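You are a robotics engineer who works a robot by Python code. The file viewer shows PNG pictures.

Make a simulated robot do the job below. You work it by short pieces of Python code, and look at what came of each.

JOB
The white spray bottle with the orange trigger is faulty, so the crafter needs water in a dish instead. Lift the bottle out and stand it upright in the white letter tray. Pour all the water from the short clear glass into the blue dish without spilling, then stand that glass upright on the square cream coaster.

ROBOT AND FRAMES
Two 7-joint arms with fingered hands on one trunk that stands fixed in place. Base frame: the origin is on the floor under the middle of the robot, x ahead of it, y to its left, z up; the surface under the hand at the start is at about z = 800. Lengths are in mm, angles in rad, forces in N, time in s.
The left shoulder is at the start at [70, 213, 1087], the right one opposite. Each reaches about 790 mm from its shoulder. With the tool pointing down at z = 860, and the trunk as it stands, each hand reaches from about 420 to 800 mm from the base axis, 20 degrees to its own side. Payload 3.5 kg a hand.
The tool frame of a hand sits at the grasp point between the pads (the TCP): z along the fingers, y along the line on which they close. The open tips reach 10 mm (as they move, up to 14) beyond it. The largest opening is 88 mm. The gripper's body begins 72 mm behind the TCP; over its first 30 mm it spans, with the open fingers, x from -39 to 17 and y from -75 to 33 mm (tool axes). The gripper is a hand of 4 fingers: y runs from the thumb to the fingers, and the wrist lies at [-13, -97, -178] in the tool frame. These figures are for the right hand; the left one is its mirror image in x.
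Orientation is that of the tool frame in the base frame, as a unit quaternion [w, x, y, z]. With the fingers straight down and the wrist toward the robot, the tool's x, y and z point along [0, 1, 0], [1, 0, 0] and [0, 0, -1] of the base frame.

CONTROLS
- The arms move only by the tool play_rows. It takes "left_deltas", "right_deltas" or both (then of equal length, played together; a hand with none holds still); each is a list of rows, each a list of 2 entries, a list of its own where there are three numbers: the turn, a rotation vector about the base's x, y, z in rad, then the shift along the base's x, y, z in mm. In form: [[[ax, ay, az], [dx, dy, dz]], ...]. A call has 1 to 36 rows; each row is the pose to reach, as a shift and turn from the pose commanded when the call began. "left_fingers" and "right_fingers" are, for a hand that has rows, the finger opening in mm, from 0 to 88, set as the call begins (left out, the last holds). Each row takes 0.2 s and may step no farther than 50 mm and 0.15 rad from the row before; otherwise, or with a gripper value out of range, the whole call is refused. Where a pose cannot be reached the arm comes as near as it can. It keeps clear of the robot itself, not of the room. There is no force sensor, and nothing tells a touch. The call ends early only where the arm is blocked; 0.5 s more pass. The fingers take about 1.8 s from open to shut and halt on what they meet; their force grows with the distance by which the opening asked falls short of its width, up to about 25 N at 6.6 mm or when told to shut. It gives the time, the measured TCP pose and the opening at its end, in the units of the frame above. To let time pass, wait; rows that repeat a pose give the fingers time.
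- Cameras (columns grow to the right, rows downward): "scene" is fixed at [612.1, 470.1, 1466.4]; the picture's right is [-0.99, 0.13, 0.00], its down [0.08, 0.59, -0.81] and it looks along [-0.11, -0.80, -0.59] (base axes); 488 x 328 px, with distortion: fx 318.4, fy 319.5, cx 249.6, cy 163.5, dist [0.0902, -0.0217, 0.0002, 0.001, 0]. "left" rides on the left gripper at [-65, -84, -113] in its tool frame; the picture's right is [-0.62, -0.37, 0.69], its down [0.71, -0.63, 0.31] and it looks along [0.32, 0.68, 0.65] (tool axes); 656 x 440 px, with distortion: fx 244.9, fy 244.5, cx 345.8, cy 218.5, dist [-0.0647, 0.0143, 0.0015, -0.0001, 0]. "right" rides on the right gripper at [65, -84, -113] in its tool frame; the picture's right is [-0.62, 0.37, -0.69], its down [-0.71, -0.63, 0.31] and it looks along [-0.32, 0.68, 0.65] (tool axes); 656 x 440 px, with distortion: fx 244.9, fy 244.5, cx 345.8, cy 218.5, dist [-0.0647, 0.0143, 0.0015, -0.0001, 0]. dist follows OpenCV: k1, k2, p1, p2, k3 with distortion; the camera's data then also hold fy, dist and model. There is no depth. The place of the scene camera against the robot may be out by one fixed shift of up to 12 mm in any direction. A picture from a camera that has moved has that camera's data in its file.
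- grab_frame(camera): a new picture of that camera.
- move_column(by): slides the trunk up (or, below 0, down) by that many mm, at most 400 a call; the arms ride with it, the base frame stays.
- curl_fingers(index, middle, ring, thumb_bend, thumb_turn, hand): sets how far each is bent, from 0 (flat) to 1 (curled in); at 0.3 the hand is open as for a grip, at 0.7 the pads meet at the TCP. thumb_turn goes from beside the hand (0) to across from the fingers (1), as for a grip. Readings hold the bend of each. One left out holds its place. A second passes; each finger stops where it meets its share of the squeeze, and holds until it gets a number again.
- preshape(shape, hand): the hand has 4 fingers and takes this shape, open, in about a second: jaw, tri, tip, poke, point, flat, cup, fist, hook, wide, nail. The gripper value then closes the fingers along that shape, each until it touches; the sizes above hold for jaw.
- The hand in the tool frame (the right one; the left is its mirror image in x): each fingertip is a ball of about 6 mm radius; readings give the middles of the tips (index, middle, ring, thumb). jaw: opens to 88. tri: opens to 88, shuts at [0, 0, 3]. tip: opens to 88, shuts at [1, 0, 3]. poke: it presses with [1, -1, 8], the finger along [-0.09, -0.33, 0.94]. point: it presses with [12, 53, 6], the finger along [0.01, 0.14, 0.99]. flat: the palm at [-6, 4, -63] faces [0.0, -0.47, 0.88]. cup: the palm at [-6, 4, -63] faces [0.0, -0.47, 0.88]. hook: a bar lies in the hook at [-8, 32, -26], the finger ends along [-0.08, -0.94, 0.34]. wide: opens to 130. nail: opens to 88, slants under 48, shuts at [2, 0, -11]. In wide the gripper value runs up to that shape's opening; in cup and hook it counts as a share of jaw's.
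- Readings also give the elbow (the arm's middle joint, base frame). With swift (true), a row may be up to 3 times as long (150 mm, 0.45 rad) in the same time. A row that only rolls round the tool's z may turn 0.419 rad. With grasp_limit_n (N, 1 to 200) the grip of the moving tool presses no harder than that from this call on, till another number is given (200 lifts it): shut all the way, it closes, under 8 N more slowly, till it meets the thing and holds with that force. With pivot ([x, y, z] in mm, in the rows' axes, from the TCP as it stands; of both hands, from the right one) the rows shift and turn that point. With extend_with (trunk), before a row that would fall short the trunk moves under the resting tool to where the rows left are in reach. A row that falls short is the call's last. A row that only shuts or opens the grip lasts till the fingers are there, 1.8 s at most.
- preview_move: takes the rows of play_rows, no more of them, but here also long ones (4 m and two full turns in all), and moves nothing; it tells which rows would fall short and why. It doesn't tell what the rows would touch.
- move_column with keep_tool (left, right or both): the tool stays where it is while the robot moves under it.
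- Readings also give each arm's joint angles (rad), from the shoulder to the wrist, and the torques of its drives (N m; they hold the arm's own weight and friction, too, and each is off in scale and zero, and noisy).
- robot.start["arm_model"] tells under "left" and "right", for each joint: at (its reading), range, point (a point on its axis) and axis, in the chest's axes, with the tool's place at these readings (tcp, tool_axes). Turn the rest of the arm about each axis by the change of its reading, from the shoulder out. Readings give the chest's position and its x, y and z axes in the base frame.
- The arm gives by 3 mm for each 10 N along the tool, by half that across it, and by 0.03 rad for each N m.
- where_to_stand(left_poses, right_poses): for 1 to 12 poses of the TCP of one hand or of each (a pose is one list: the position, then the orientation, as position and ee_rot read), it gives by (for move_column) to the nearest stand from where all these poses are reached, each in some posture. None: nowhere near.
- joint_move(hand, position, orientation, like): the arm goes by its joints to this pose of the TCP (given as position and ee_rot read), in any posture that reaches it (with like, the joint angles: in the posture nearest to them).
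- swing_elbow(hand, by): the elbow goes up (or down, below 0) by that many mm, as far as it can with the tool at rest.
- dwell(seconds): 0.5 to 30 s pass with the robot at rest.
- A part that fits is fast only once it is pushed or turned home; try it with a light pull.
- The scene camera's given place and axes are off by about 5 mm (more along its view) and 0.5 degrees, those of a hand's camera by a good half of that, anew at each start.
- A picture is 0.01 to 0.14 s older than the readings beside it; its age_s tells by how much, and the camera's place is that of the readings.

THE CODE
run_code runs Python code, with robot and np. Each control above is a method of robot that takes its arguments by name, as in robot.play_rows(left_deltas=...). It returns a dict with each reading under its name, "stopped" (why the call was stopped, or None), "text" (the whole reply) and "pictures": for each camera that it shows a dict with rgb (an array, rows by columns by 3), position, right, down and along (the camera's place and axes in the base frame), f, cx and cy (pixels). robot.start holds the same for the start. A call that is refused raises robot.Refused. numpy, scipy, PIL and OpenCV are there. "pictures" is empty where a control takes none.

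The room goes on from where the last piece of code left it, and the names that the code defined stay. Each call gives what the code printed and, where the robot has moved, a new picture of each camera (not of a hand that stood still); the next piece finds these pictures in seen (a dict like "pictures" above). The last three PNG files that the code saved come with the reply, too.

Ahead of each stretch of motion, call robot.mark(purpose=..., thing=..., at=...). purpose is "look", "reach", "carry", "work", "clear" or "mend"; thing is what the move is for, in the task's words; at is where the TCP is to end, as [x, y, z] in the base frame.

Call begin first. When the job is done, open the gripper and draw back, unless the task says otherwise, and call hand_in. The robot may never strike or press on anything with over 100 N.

Request:
begin()

```text
The code runs in /workdir/runs/start0.
time_s: 0.0
left_position: [509.2, -16.8, 1198.6]
left_ee_rot: [-0.001, 0.707, 0.708, -0.001]
left_grip_width: 87.8
left_shape: jaw
left_bend: [0.3, 0.3, 0.3, 0.3, 0.97]
left_fingertips: [[-4.6, 48.3, 1.8], [9.6, 49.6, 2.6], [23.3, 49.9, -0.2], [0.1, -49.8, 0.8]]
left_joint angles: [2.754, -0.133, 0.92, 1.166, 1.096, -0.764, -0.264]
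left_joint torques: [9.35, 5.45, 1.06, -4.94, -0.22, 0.47, -0.1]
left_elbow: [196.5, 151.6, 1349.9]
right_position: [307.5, -470.2, 1137.4]
right_ee_rot: [-0.001, 0.707, 0.707, -0.001]
right_grip_width: 87.8
right_shape: jaw
right_bend: [0.3, 0.3, 0.3, 0.3, 0.97]
right_fingertips: [[5.2, 49.4, 1.4], [-8.6, 50.7, 3.1], [-23.4, 49.9, -0.2], [0.2, -49.7, 0.5]]
right_joint angles: [2.962, 0.014, -1.471, 1.852, -1.22, -0.681, -0.382]
right_joint torques: [3.56, -5.96, -0.68, -5.23, -0.19, 0.36, 0.03]
right_elbow: [124.1, -244.3, 1374.3]
trunk travel left (down, up): [-650.0, 190.0]
chest position: [1.9, -1.9, 1086.3]
chest axes: [[1.0, 0.0002, -0.002], [-0.0002, 1.0, 0.0015], [0.002, -0.0015, 1.0]]
at 0 s; pictures: scene, right, left
```

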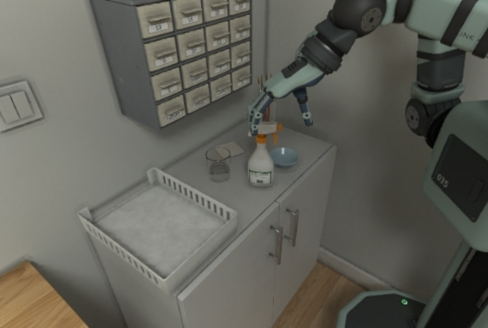

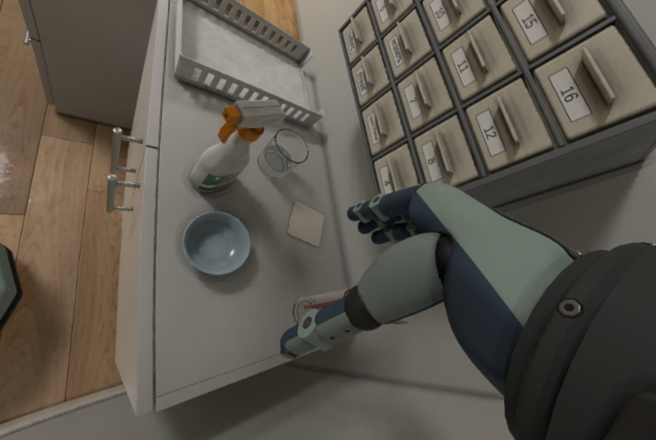

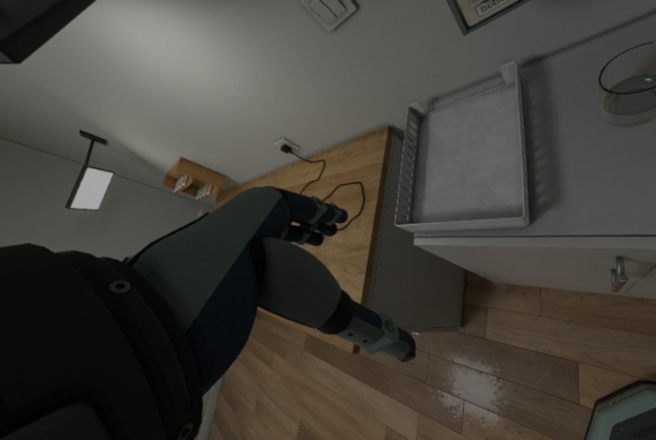

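```python
import numpy as np, cv2
from PIL import Image
S=robot.start
print(S.keys())
for k,v in S['pictures'].items():
    print(k,{a:(b if a!='rgb' else b.shape) for a,b in v.items()})
print(S['arm_model'])
print(S['text'] if 'text' in S else '')
def save(img,name,scale=1,crop=None):
    im=Image.fromarray(img)
    if crop: im=im.crop(crop)
    im=im.resize((int(im.width*scale),int(im.height*scale)),Image.LANCZOS)
    im.save(name)
P0=S['pictures']
save(P0['scene']['rgb'],'a.png',6,(160,60,360,220))
save(P0['right']['rgb'],'b.png',4,(130,60,430,380))
save(P0['left']['rgb'],'c.png',4,(370,0,656,300))
```

```text
dict_keys(['stopped', 'text', 'time_s', 'left_position', 'left_ee_rot', 'left_grip_width', 'left_shape', 'left_bend', 'left_fingertips', 'left_joint angles', 'left_joint torques', 'left_elbow', 'right_position', 'right_ee_rot', 'right_grip_width', 'right_shape', 'right_bend', 'right_fingertips', 'right_joint angles', 'right_joint torques', 'right_elbow', 'trunk travel left (down, up)', 'chest position', 'chest axes', 'pictures', 'arm_model'])
scene {'position': array([ 612.1,  470.1, 1466.4]), 'right': array([-0.9911,  0.1331,  0.    ]), 'down': array([ 0.0787,  0.5862, -0.8063]), 'along': array([-0.1074, -0.7992, -0.5915]), 'f': 318.4, 'cx': 249.6, 'cy': 163.5, 'fy': 319.5, 'dist': array([ 0.0902, -0.0217,  0.0002,  0.001 ,  0.    ]), 'model': 'radial', 'age_s': 0.117, 'rgb': (328, 488, 3)}
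right {'position': array([ 222.6, -405.6, 1251.3]), 'right': array([ 0.3696, -0.6198,  0.6923]), 'down': array([-0.6291, -0.7152, -0.3045]), 'along': array([ 0.6839, -0.3229, -0.6542]), 'f': 244.9, 'cx': 345.8, 'cy': 218.5, 'fy': 244.5, 'dist': array([-0.0647,  0.0143,  0.0015, -0.0001,  0.    ]), 'model': 'radial', 'age_s': 0.124, 'rgb': (440, 656, 3)}
left {'position': array([ 424.6,  -82.7, 1311.1]), 'right': array([-0.37  , -0.6212, -0.6908]), 'down': array([-0.6322,  0.7132, -0.3028]), 'along': array([ 0.6808,  0.3247, -0.6566]), 'f': 244.9, 'cx': 345.8, 'cy': 218.5, 'fy': 244.5, 'dist': array([-0.0647,  0.0143,  0.0015, -0.0001,  0.    ]), 'model': 'radial', 'age_s': 0.098, 'rgb': (440, 656, 3)}
{'left': {'at': [2.75448, -0.13317, 0.91909, 1.16623, 1.09676, -0.76498, -0.26337], 'range': [[-1.15192, 2.96706], [-0.40143, 2.56563], [-2.56563, 2.56563], [0.03491, 2.51327], [-1.46608, 1.46608], [-2.00713, 2.00713], [-3.00197, 3.00197]], 'point': [[67.8, 147.0, 0.1], [67.8, 214.5, 0.0], [100.8, 202.8, 81.3], [192.8, 152.9, 261.7], [335.7, -13.7, 303.9], [405.7, -0.7, 291.5], [438.9, -0.8, 247.6]], 'axis': [[0.0, -1.0, 0.0015], [-0.9268, 0.0005, 0.3757], [-0.3723, 0.1314, -0.9187], [0.767, 0.6009, -0.2249], [0.1366, 0.1895, 0.9723], [0.2076, -0.9652, 0.159], [-0.6042, 0.0013, 0.7968]], 'slides': [False, False, False, False, False, False, False], 'tcp': [503.1, -13.6, 114.0], 'tool_axes': [[-0.0002, 1.0, -0.0018], [1.0, 0.0002, 0.003], [0.003, -0.0018, -1.0]]}, 'right': {'at': [2.96235, 0.01309, -1.47166, 1.85214, -1.22051, -0.67998, -0.3817], 'range': [[-1.15192, 2.96706], [-0.40143, 2.56563], [-2.56563, 2.56563], [0.03491, 2.51327], [-1.46608, 1.46608], [-2.00713, 2.00713], [-3.00197, 3.00197]], 'point': [[67.8, -143.8, 0.5], [67.8, -211.3, 0.6], [83.4, -212.4, 87.7], [122.6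, -243.6, 290.2], [137.6, -463.0, 250.6], [205.2, -479.9, 231.3], [238.4, -480.0, 187.5]], 'axis': [[0.0, -1.0, 0.0015], [0.9843, -0.0003, -0.1762], [0.1762, -0.0117, 0.9843], [0.9797, 0.0987, -0.1742], [-0.1957, 0.2876, -0.9376], [-0.2964, -0.9287, -0.223], [0.6038, -0.0013, -0.7971]], 'slides': [False, False, False, False, False, False, False], 'tcp': [302.5, -467.6, 53.7], 'tool_axes': [[-0.0005, 1.0, -0.0021], [1.0, 0.0005, 0.0025], [0.0025, -0.0021, -1.0]]}}
time_s: 0.0
left_position: [509.2, -16.8, 1198.6]
left_ee_rot: [-0.001, 0.707, 0.708, -0.001]
left_grip_width: 87.8
left_shape: jaw
left_bend: [0.3, 0.3, 0.3, 0.3, 0.97]
left_fingertips: [[-4.6, 48.3, 1.8], [9.6, 49.6, 2.6], [23.3, 49.9, -0.2], [0.1, -49.8, 0.8]]
left_joint angles: [2.754, -0.133, 0.92, 1.166, 1.096, -0.764, -0.264]
left_joint torques: [9.35, 5.45, 1.06, -4.94, -0.22, 0.47, -0.1]
left_elbow: [196.5, 151.6, 1349.9]
right_position: [307.5, -470.2, 1137.4]
right_ee_rot: [-0.001, 0.707, 0.707, -0.001]
right_grip_width: 87.8
right_shape: jaw
right_bend: [0.3, 0.3, 0.3, 0.3, 0.97]
right_fingertips: [[5.2, 49.4, 1.4], [-8.6, 50.7, 3.1], [-23.4, 49.9, -0.2], [0.2, -49.7, 0.5]]
right_joint angles: [2.962, 0.014, -1.471, 1.852, -1.22, -0.681, -0.382]
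right_joint torques: [3.56, -5.96, -0.68, -5.23, -0.19, 0.36, 0.03]
right_elbow: [124.1, -244.3, 1374.3]
trunk travel left (down, up): [-650.0, 190.0]
chest position: [1.9, -1.9, 1086.3]
chest axes: [[1.0, 0.0002, -0.002], [-0.0002, 1.0, 0.0015], [0.002, -0.0015, 1.0]]
at 0 s; pictures: a.png, b.png, c.png
```

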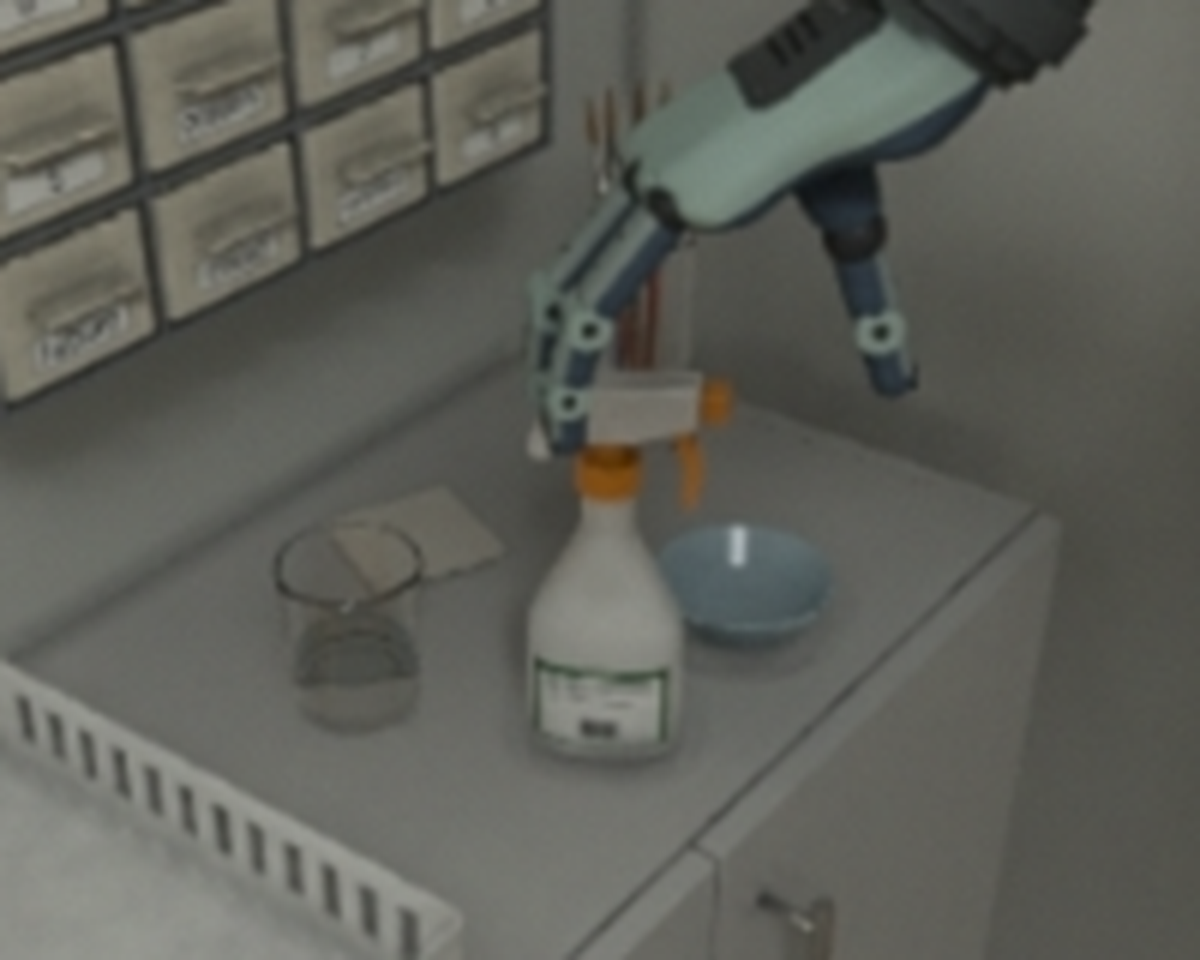

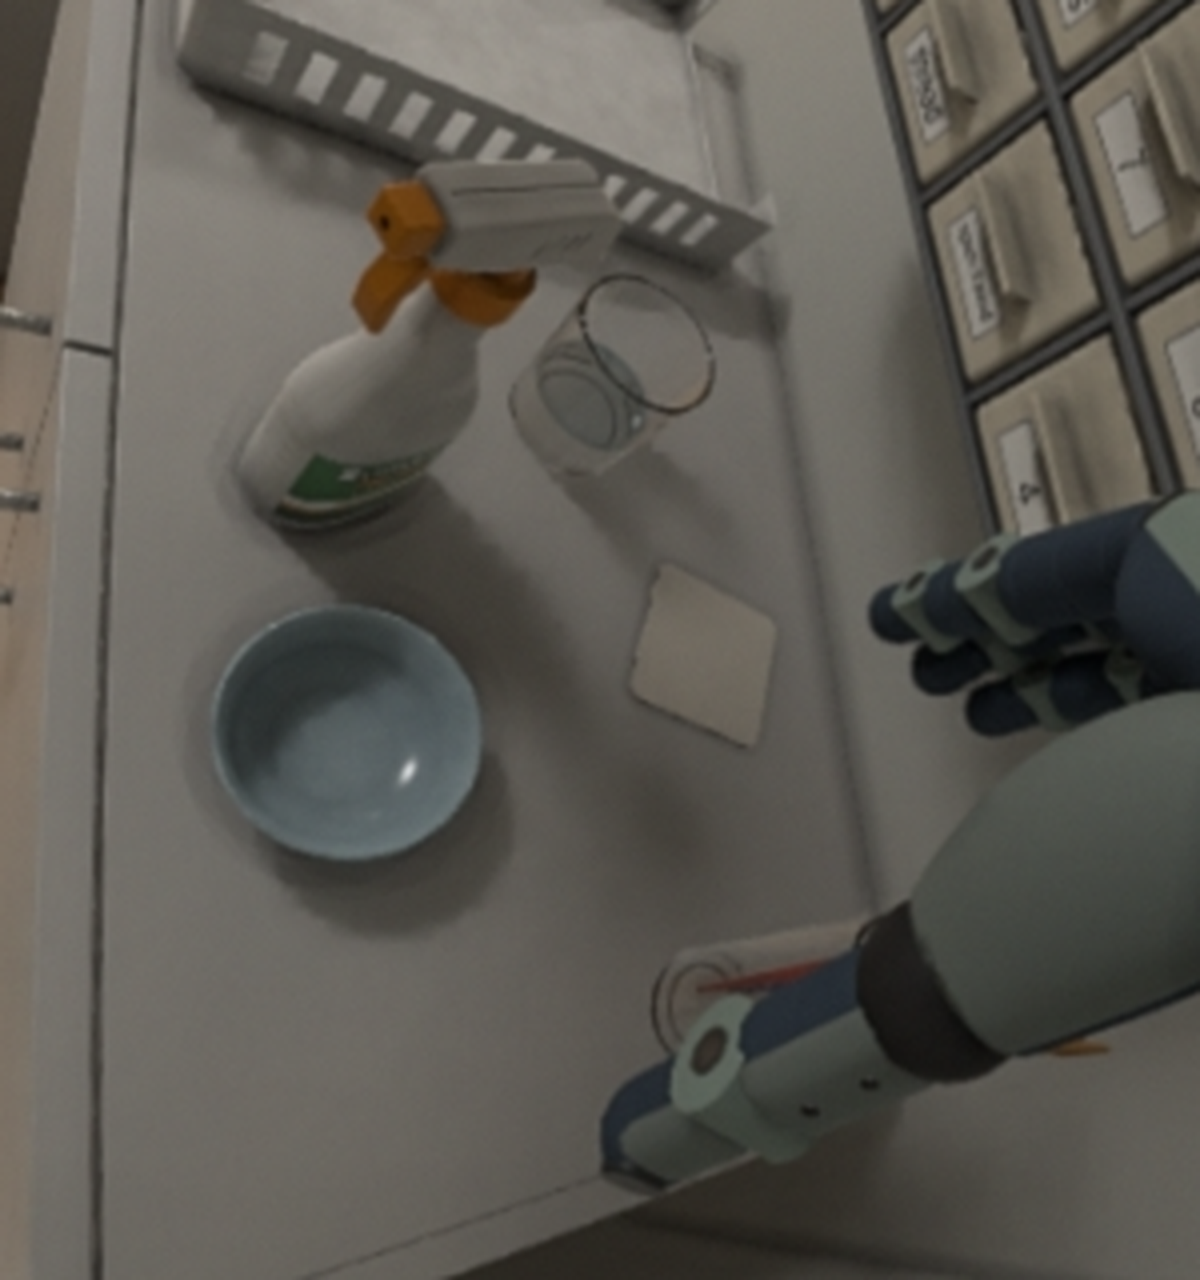

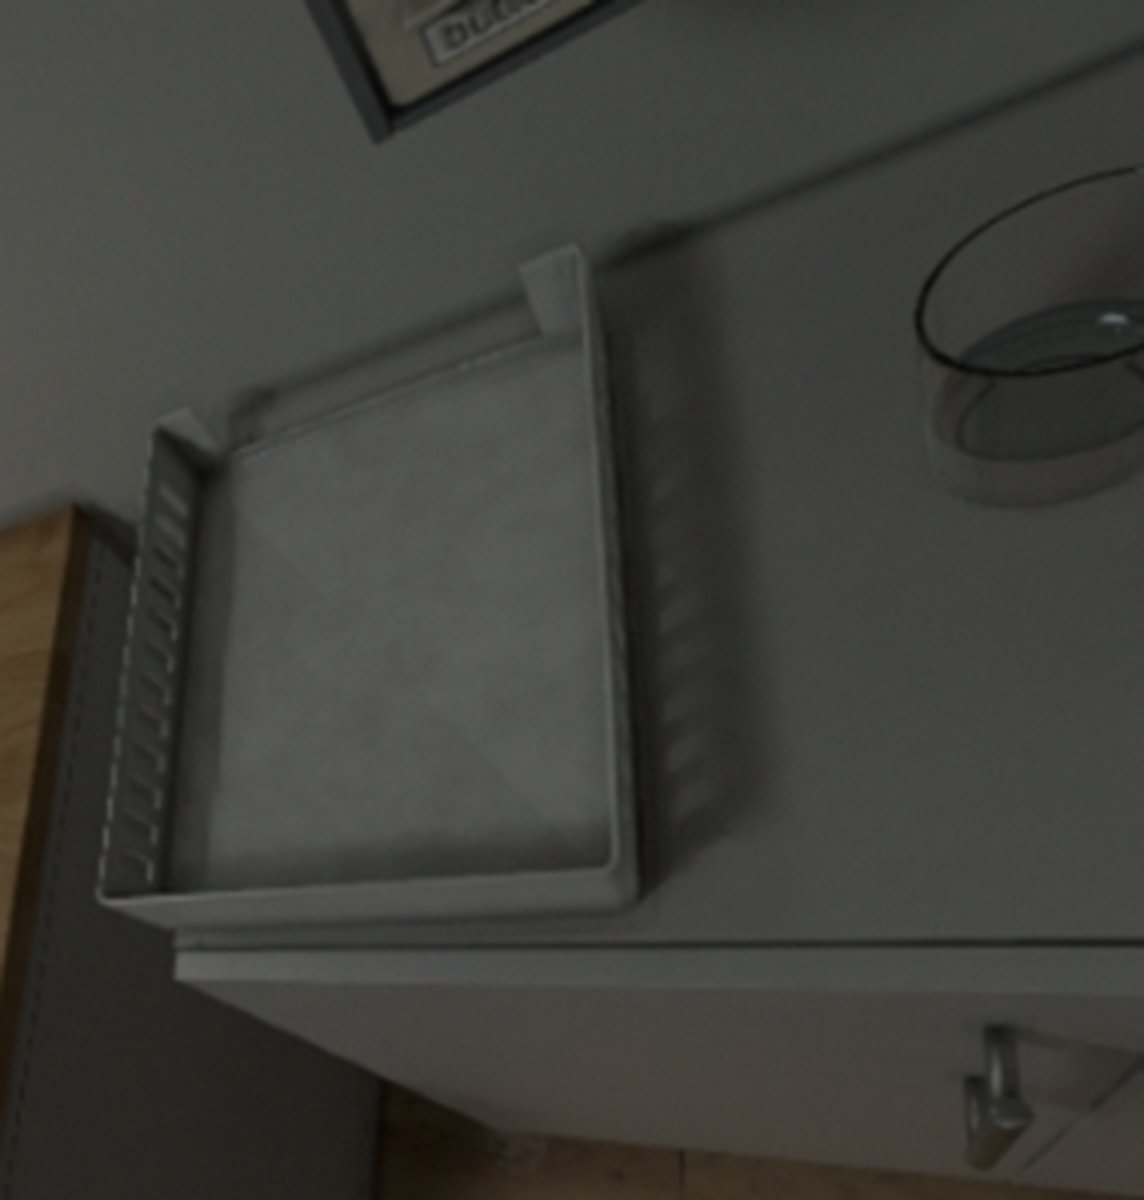

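```python
from scipy.spatial.transform import Rotation as Rot
from scipy.optimize import least_squares
np.set_printoptions(precision=1,suppress=True,linewidth=150)
def K(c): return np.array([[c['f'],0,c['cx']],[0,c['fy'],c['cy']],[0,0,1.]])
def RC(c):
    R=np.array([c['right'],c['down'],c['along']],float)
    u,s,v=np.linalg.svd(R); return u@v
def ray(c,uv):
    p=cv2.undistortPointsIter(np.array([[uv]],float),K(c),np.array(c['dist'],float),None,None,(cv2.TERM_CRITERIA_COUNT|cv2.TERM_CRITERIA_EPS,100,1e-9))[0,0]
    d=RC(c).T@np.array([p[0],p[1],1]); return np.array(c['position'],float),d/np.linalg.norm(d)
def proj(c,X):
    X=np.atleast_2d(np.array(X,float))
    Y=(X-c['position'])@RC(c).T
    return cv2.projectPoints(Y,np.zeros(3),np.zeros(3),K(c),np.array(c['dist'],float))[0][:,0]
def onz(c,uv,z):
    o,d=ray(c,uv); return o+d*(z-o[2])/d[2]
def tri(*obs):
    A=np.zeros((3,3));b=np.zeros(3);rs=[]
    for c,uv in obs:
        o,d=ray(c,uv);M=np.eye(3)-np.outer(d,d);A+=M;b+=M@o;rs.append((o,M))
    X=np.linalg.solve(A,b); return X,[round(float(np.linalg.norm(M@(X-o))),1) for o,M in rs]
sc,rc,lc=P0['scene'],P0['right'],P0['left']
def A(x,y): return (160+x/6-.5,60+y/6-.5)
def B(x,y): return (130+x/4-.5,60+y/4-.5)
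def C(x,y): return (370+x/4-.5,0+y/4-.5)
print('coaster',tri((sc,A(445,487)),(rc,B(752,746))),tri((sc,A(503,549)),(rc,B(629,688))),tri((sc,A(330,528)),(rc,B(776,625))))
print('door gap',tri((sc,A(697,846)),(rc,B(113,351))))
print('glass rim',tri((sc,A(349,565)),(rc,B(647,344))))
print('dish rim',tri((sc,A(745,577)),(rc,B(347,731))))
print('nozzle',tri((sc,A(732,401)),(rc,B(385,221))))
print('trigger tip',tri((sc,A(690,505)),(rc,B(368,325))))
print('cab corner',tri((sc,A(1040,510)),(rc,(155,397))))
print('tray corner',tri((sc,A(460,915)),(lc,C(612,866))))
print('tray corner2',tri((sc,(153,169)),(lc,C(578,246)),(rc,B(772,226))))
print('tray corner3',tri((sc,(165,282)),(lc,C(101,897))))
print('tray corner4',tri((sc,(78,213)),(lc,C(155,430))))
save(sc['rgb'],'a.png',3)
save(rc['rgb'],'b.png',2)
```

```text
coaster (array([ 539.5, -588.9,  809. ]), [10.3, 10.3]) (array([ 510.3, -512. ,  807.5]), [8.9, 8.9]) (array([ 616.7, -557.7,  806.9]), [12.6, 12.6])
door gap (array([ 446.4, -242.2,  798.1]), [12.0, 12.0])
glass rim (array([ 606.9, -385.6,  891.3]), [9.1, 9.1])
dish rim (array([ 380.5, -424.4,  833.3]), [9.8, 9.8])
nozzle (array([ 421.5, -320. , 1013.6]), [10.4, 10.4])
trigger tip (array([ 438.5, -325.8,  952.4]), [10.8, 10.8])
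cab corner (array([ 176.3, -509.6,  805.1]), [15.3, 15.3])
tray corner (array([ 573.3, -134.7,  869.3]), [7.5, 7.5])
tray corner2 (array([ 815.6, -372.7,  861.4]), [12.0, 6.6, 8.5])
tray corner3 (array([743.8,  40.6, 864.2]), [10.3, 10.3])
tray corner4 (array([ 972.1, -186.2,  872.2]), [4.9, 4.9])
at 0 s; pictures: a.png, b.png
```

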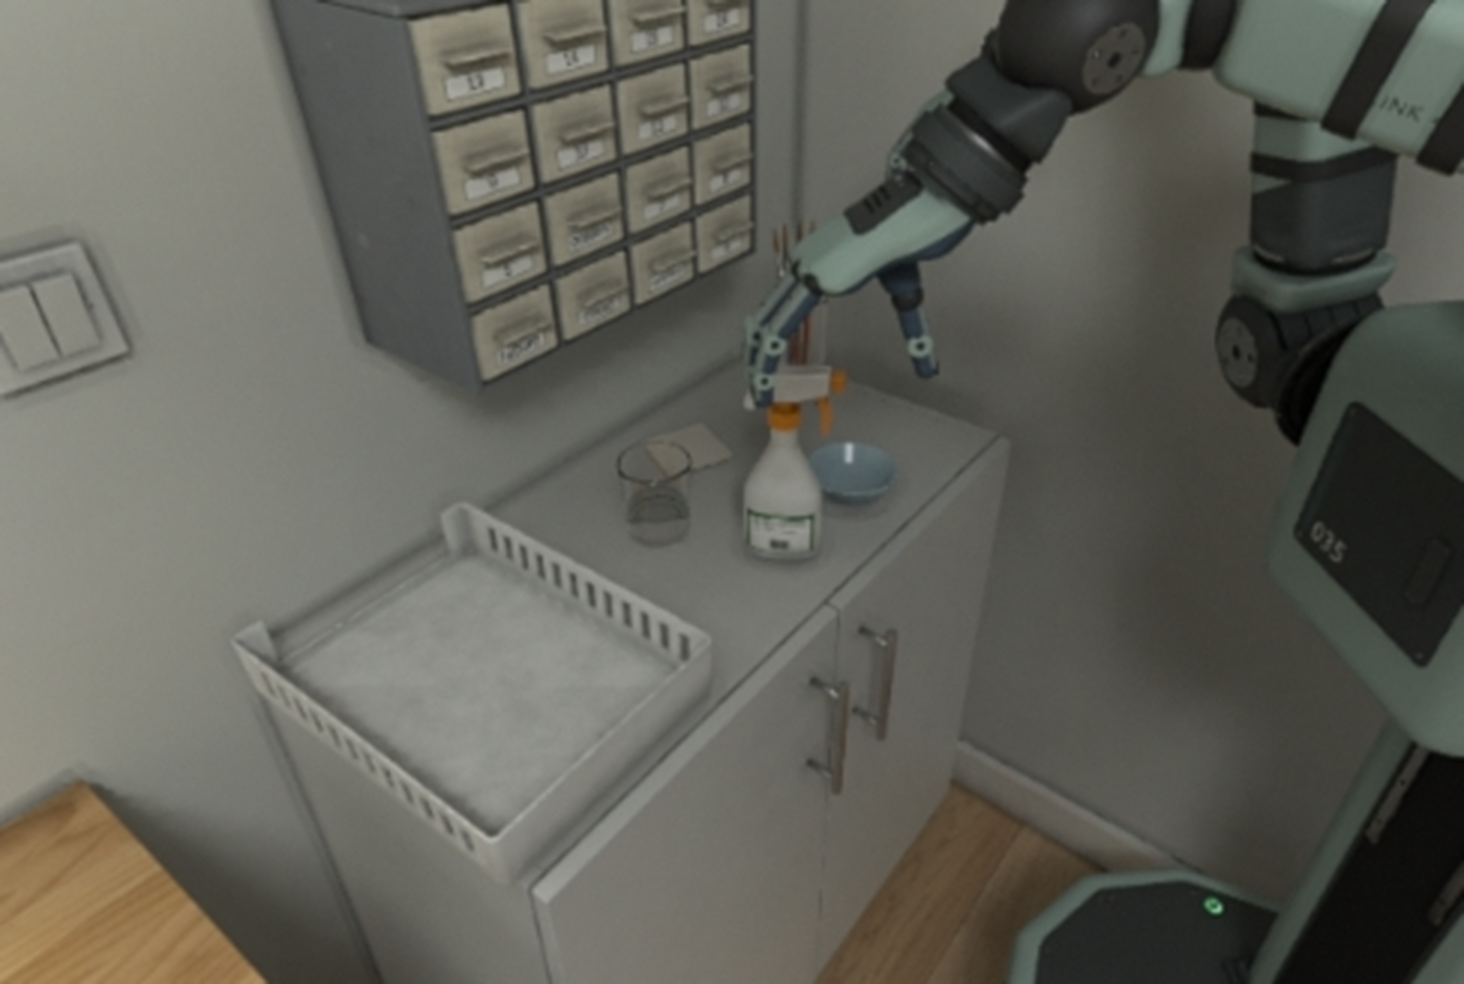

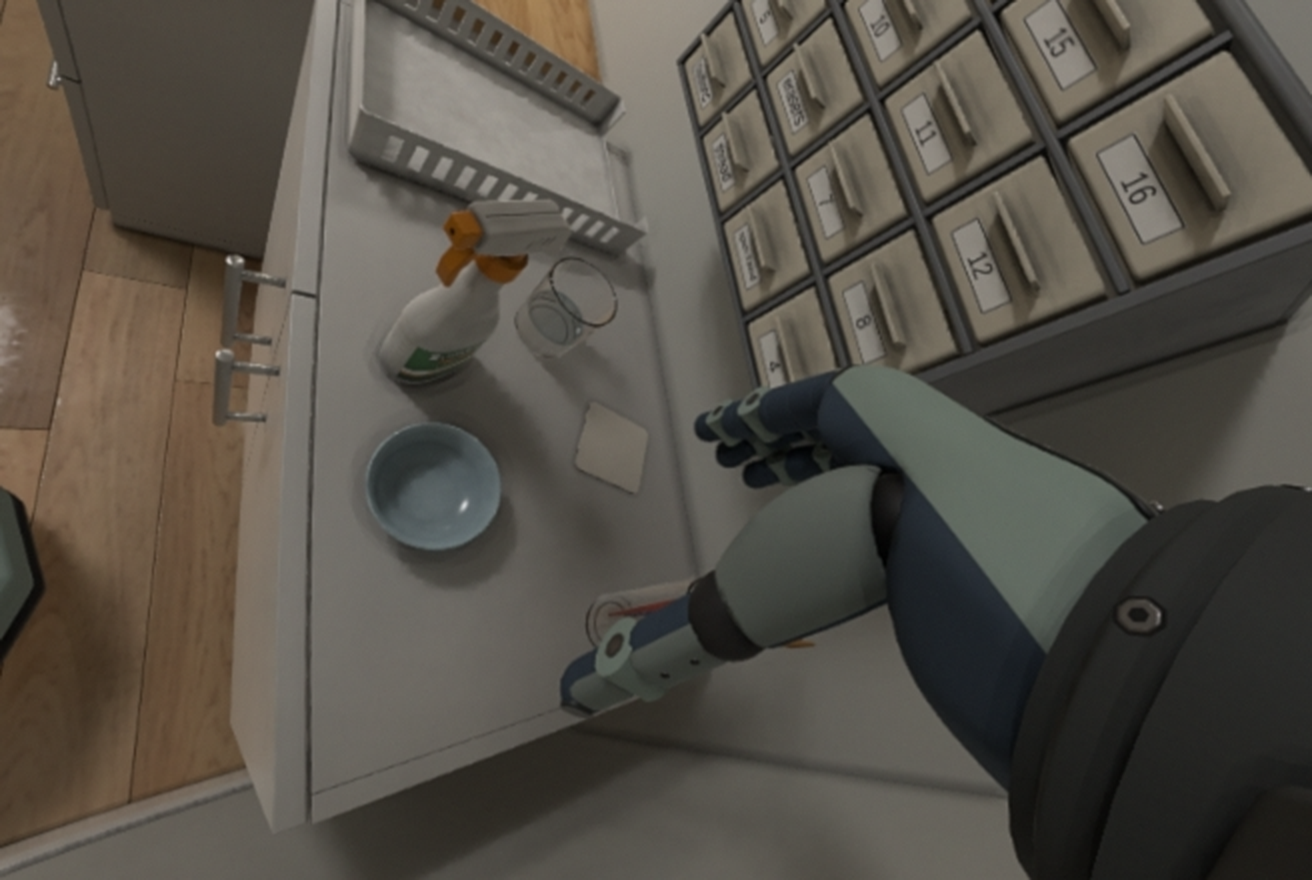

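```python
from PIL import ImageDraw
def avg(cam,n=6):
    fr=[robot.grab_frame(camera=cam)['pictures'][cam] for i in range(n)]
    c=dict(fr[-1]); c['rgb']=np.mean([f['rgb'].astype(float) for f in fr],0).round().astype(np.uint8); return c
sc,rc,lc=avg('scene'),avg('right'),avg('left')
print(sc['position'],rc['position'],lc['position'])
def zoom(c,name,crop,s,pts=None,gain=1.0,grid=10,lines=None):
    img=np.clip(c['rgb'].astype(float)*gain,0,255).astype(np.uint8)
    im=Image.fromarray(img).crop(crop); im=im.resize((im.width*s,im.height*s),Image.BICUBIC)
    d=ImageDraw.Draw(im)
    f=lambda u,v:((u+.5-crop[0])*s,(v+.5-crop[1])*s)
    if grid:
        for u in range((crop[0]//grid+1)*grid,crop[2],grid):
            x,_=f(u,0); d.line([(x,0),(x,8)],fill='yellow'); d.text((x+2,8),str(u),fill='yellow')
        for v in range((crop[1]//grid+1)*grid,crop[3],grid):
            _,y=f(0,v); d.line([(0,y),(8,y)],fill='yellow'); d.text((10,y-5),str(v),fill='yellow')
    if pts is not None:
        for u,v in pts:
            x,y=f(u,v); d.ellipse([x-1.5,y-1.5,x+1.5,y+1.5],fill='red')
    if lines is not None:
        for L in lines: d.line([f(u,v) for u,v in L],fill='red')
    im.save(name)
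def Rq(q): return Rot.from_quat([q[1],q[2],q[3],q[0]]).as_matrix()
def tips(r,h): return np.array(r[h+'_fingertips'])@Rq(r[h+'_ee_rot']).T+np.array(r[h+'_position'])
tl,tr=tips(S,'left'),tips(S,'right')
print(tl,tr)
zoom(sc,'a.png',(190,70,350,210),8,np.vstack([proj(sc,tl),proj(sc,tr)]),1.4)
zoom(rc,'b.png',(260,170,420,380),6,proj(rc,tr),1.4)
zoom(lc,'c.png',(280,180,440,380),6,proj(lc,tl),2.2)
```

```text
[ 612.1  470.1 1466.4] [ 222.6 -405.6 1251.3] [ 424.6  -82.7 1311.1]
[[ 557.5  -21.3 1196.7]
 [ 558.8   -7.1 1195.9]
 [ 559.1    6.6 1198.7]
 [ 459.4  -16.8 1197.9]] [[ 356.9 -465.  1135.9]
 [ 358.2 -478.8 1134.2]
 [ 357.4 -493.6 1137.5]
 [ 257.8 -470.  1137. ]]
at 0 s; pictures: a.png, b.png, c.png
```

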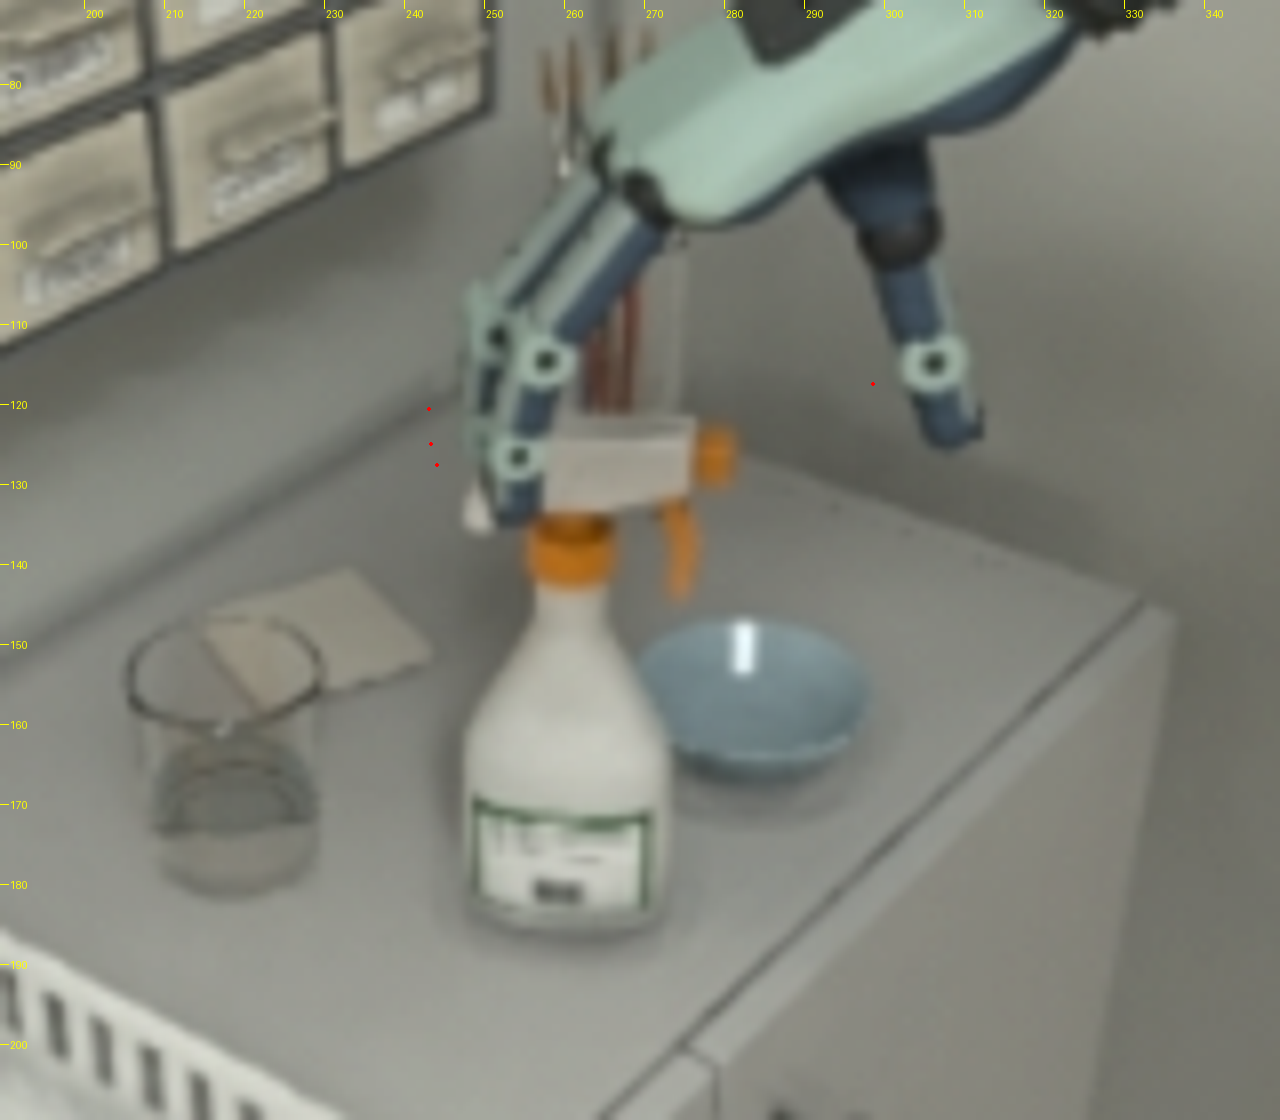

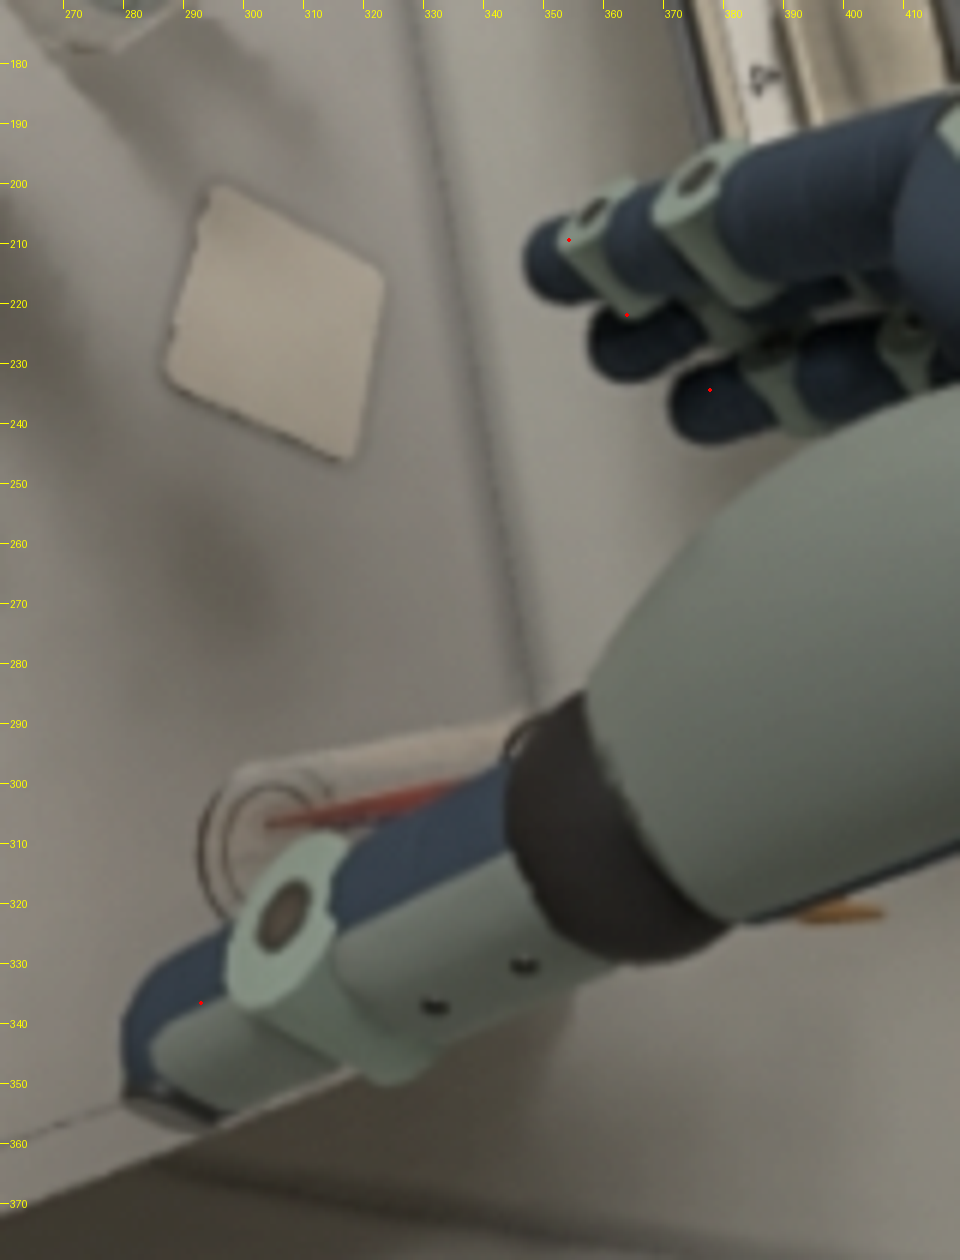

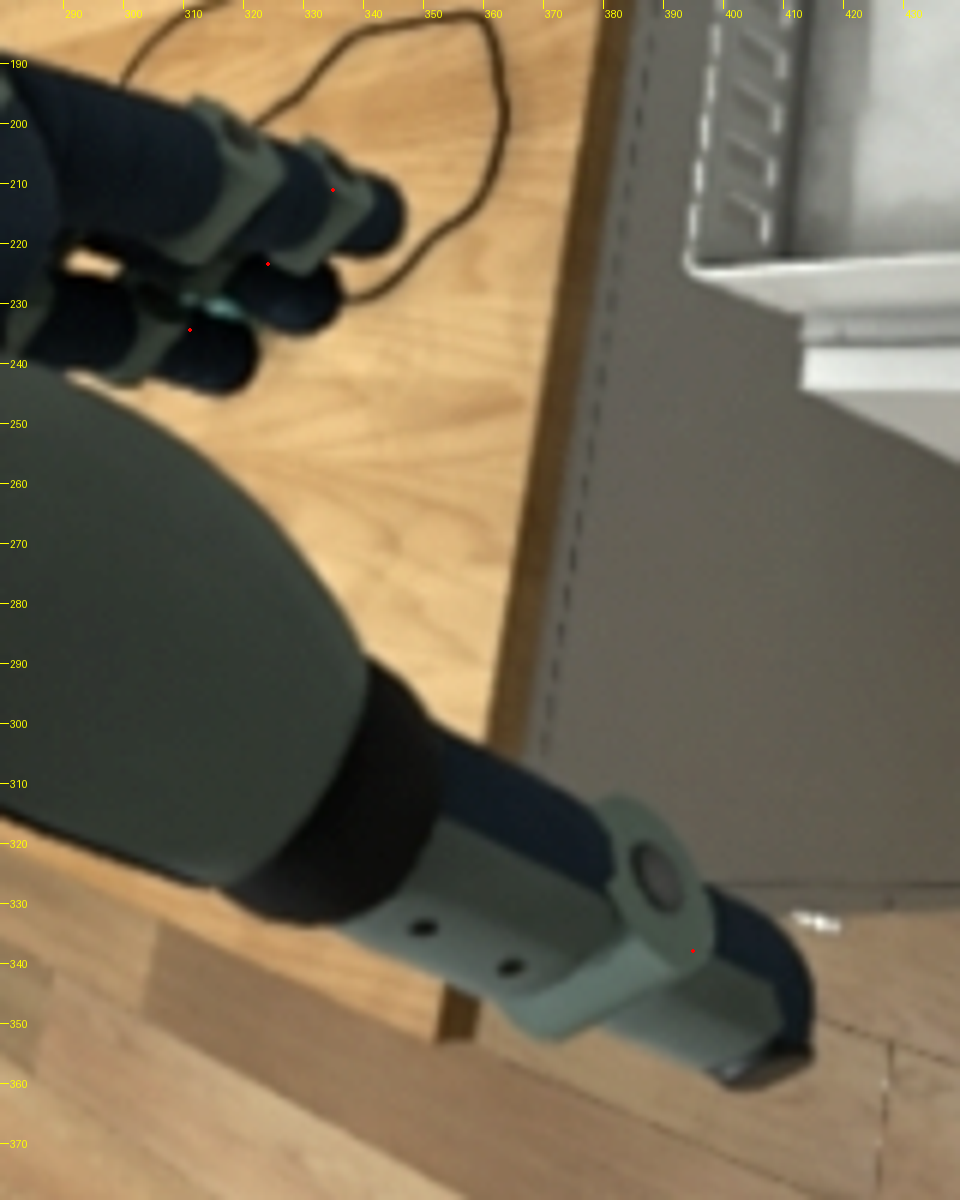

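```python
zoom(sc,'a.png',(65,150,315,310),5,None,1.4)
zoom(rc,'b.png',(90,0,350,230),5,None,1.4)
zoom(lc,'c.png',(385,15,656,305),4,None,2.2)
```

```text
at 0 s; pictures: a.png, b.png, c.png
```

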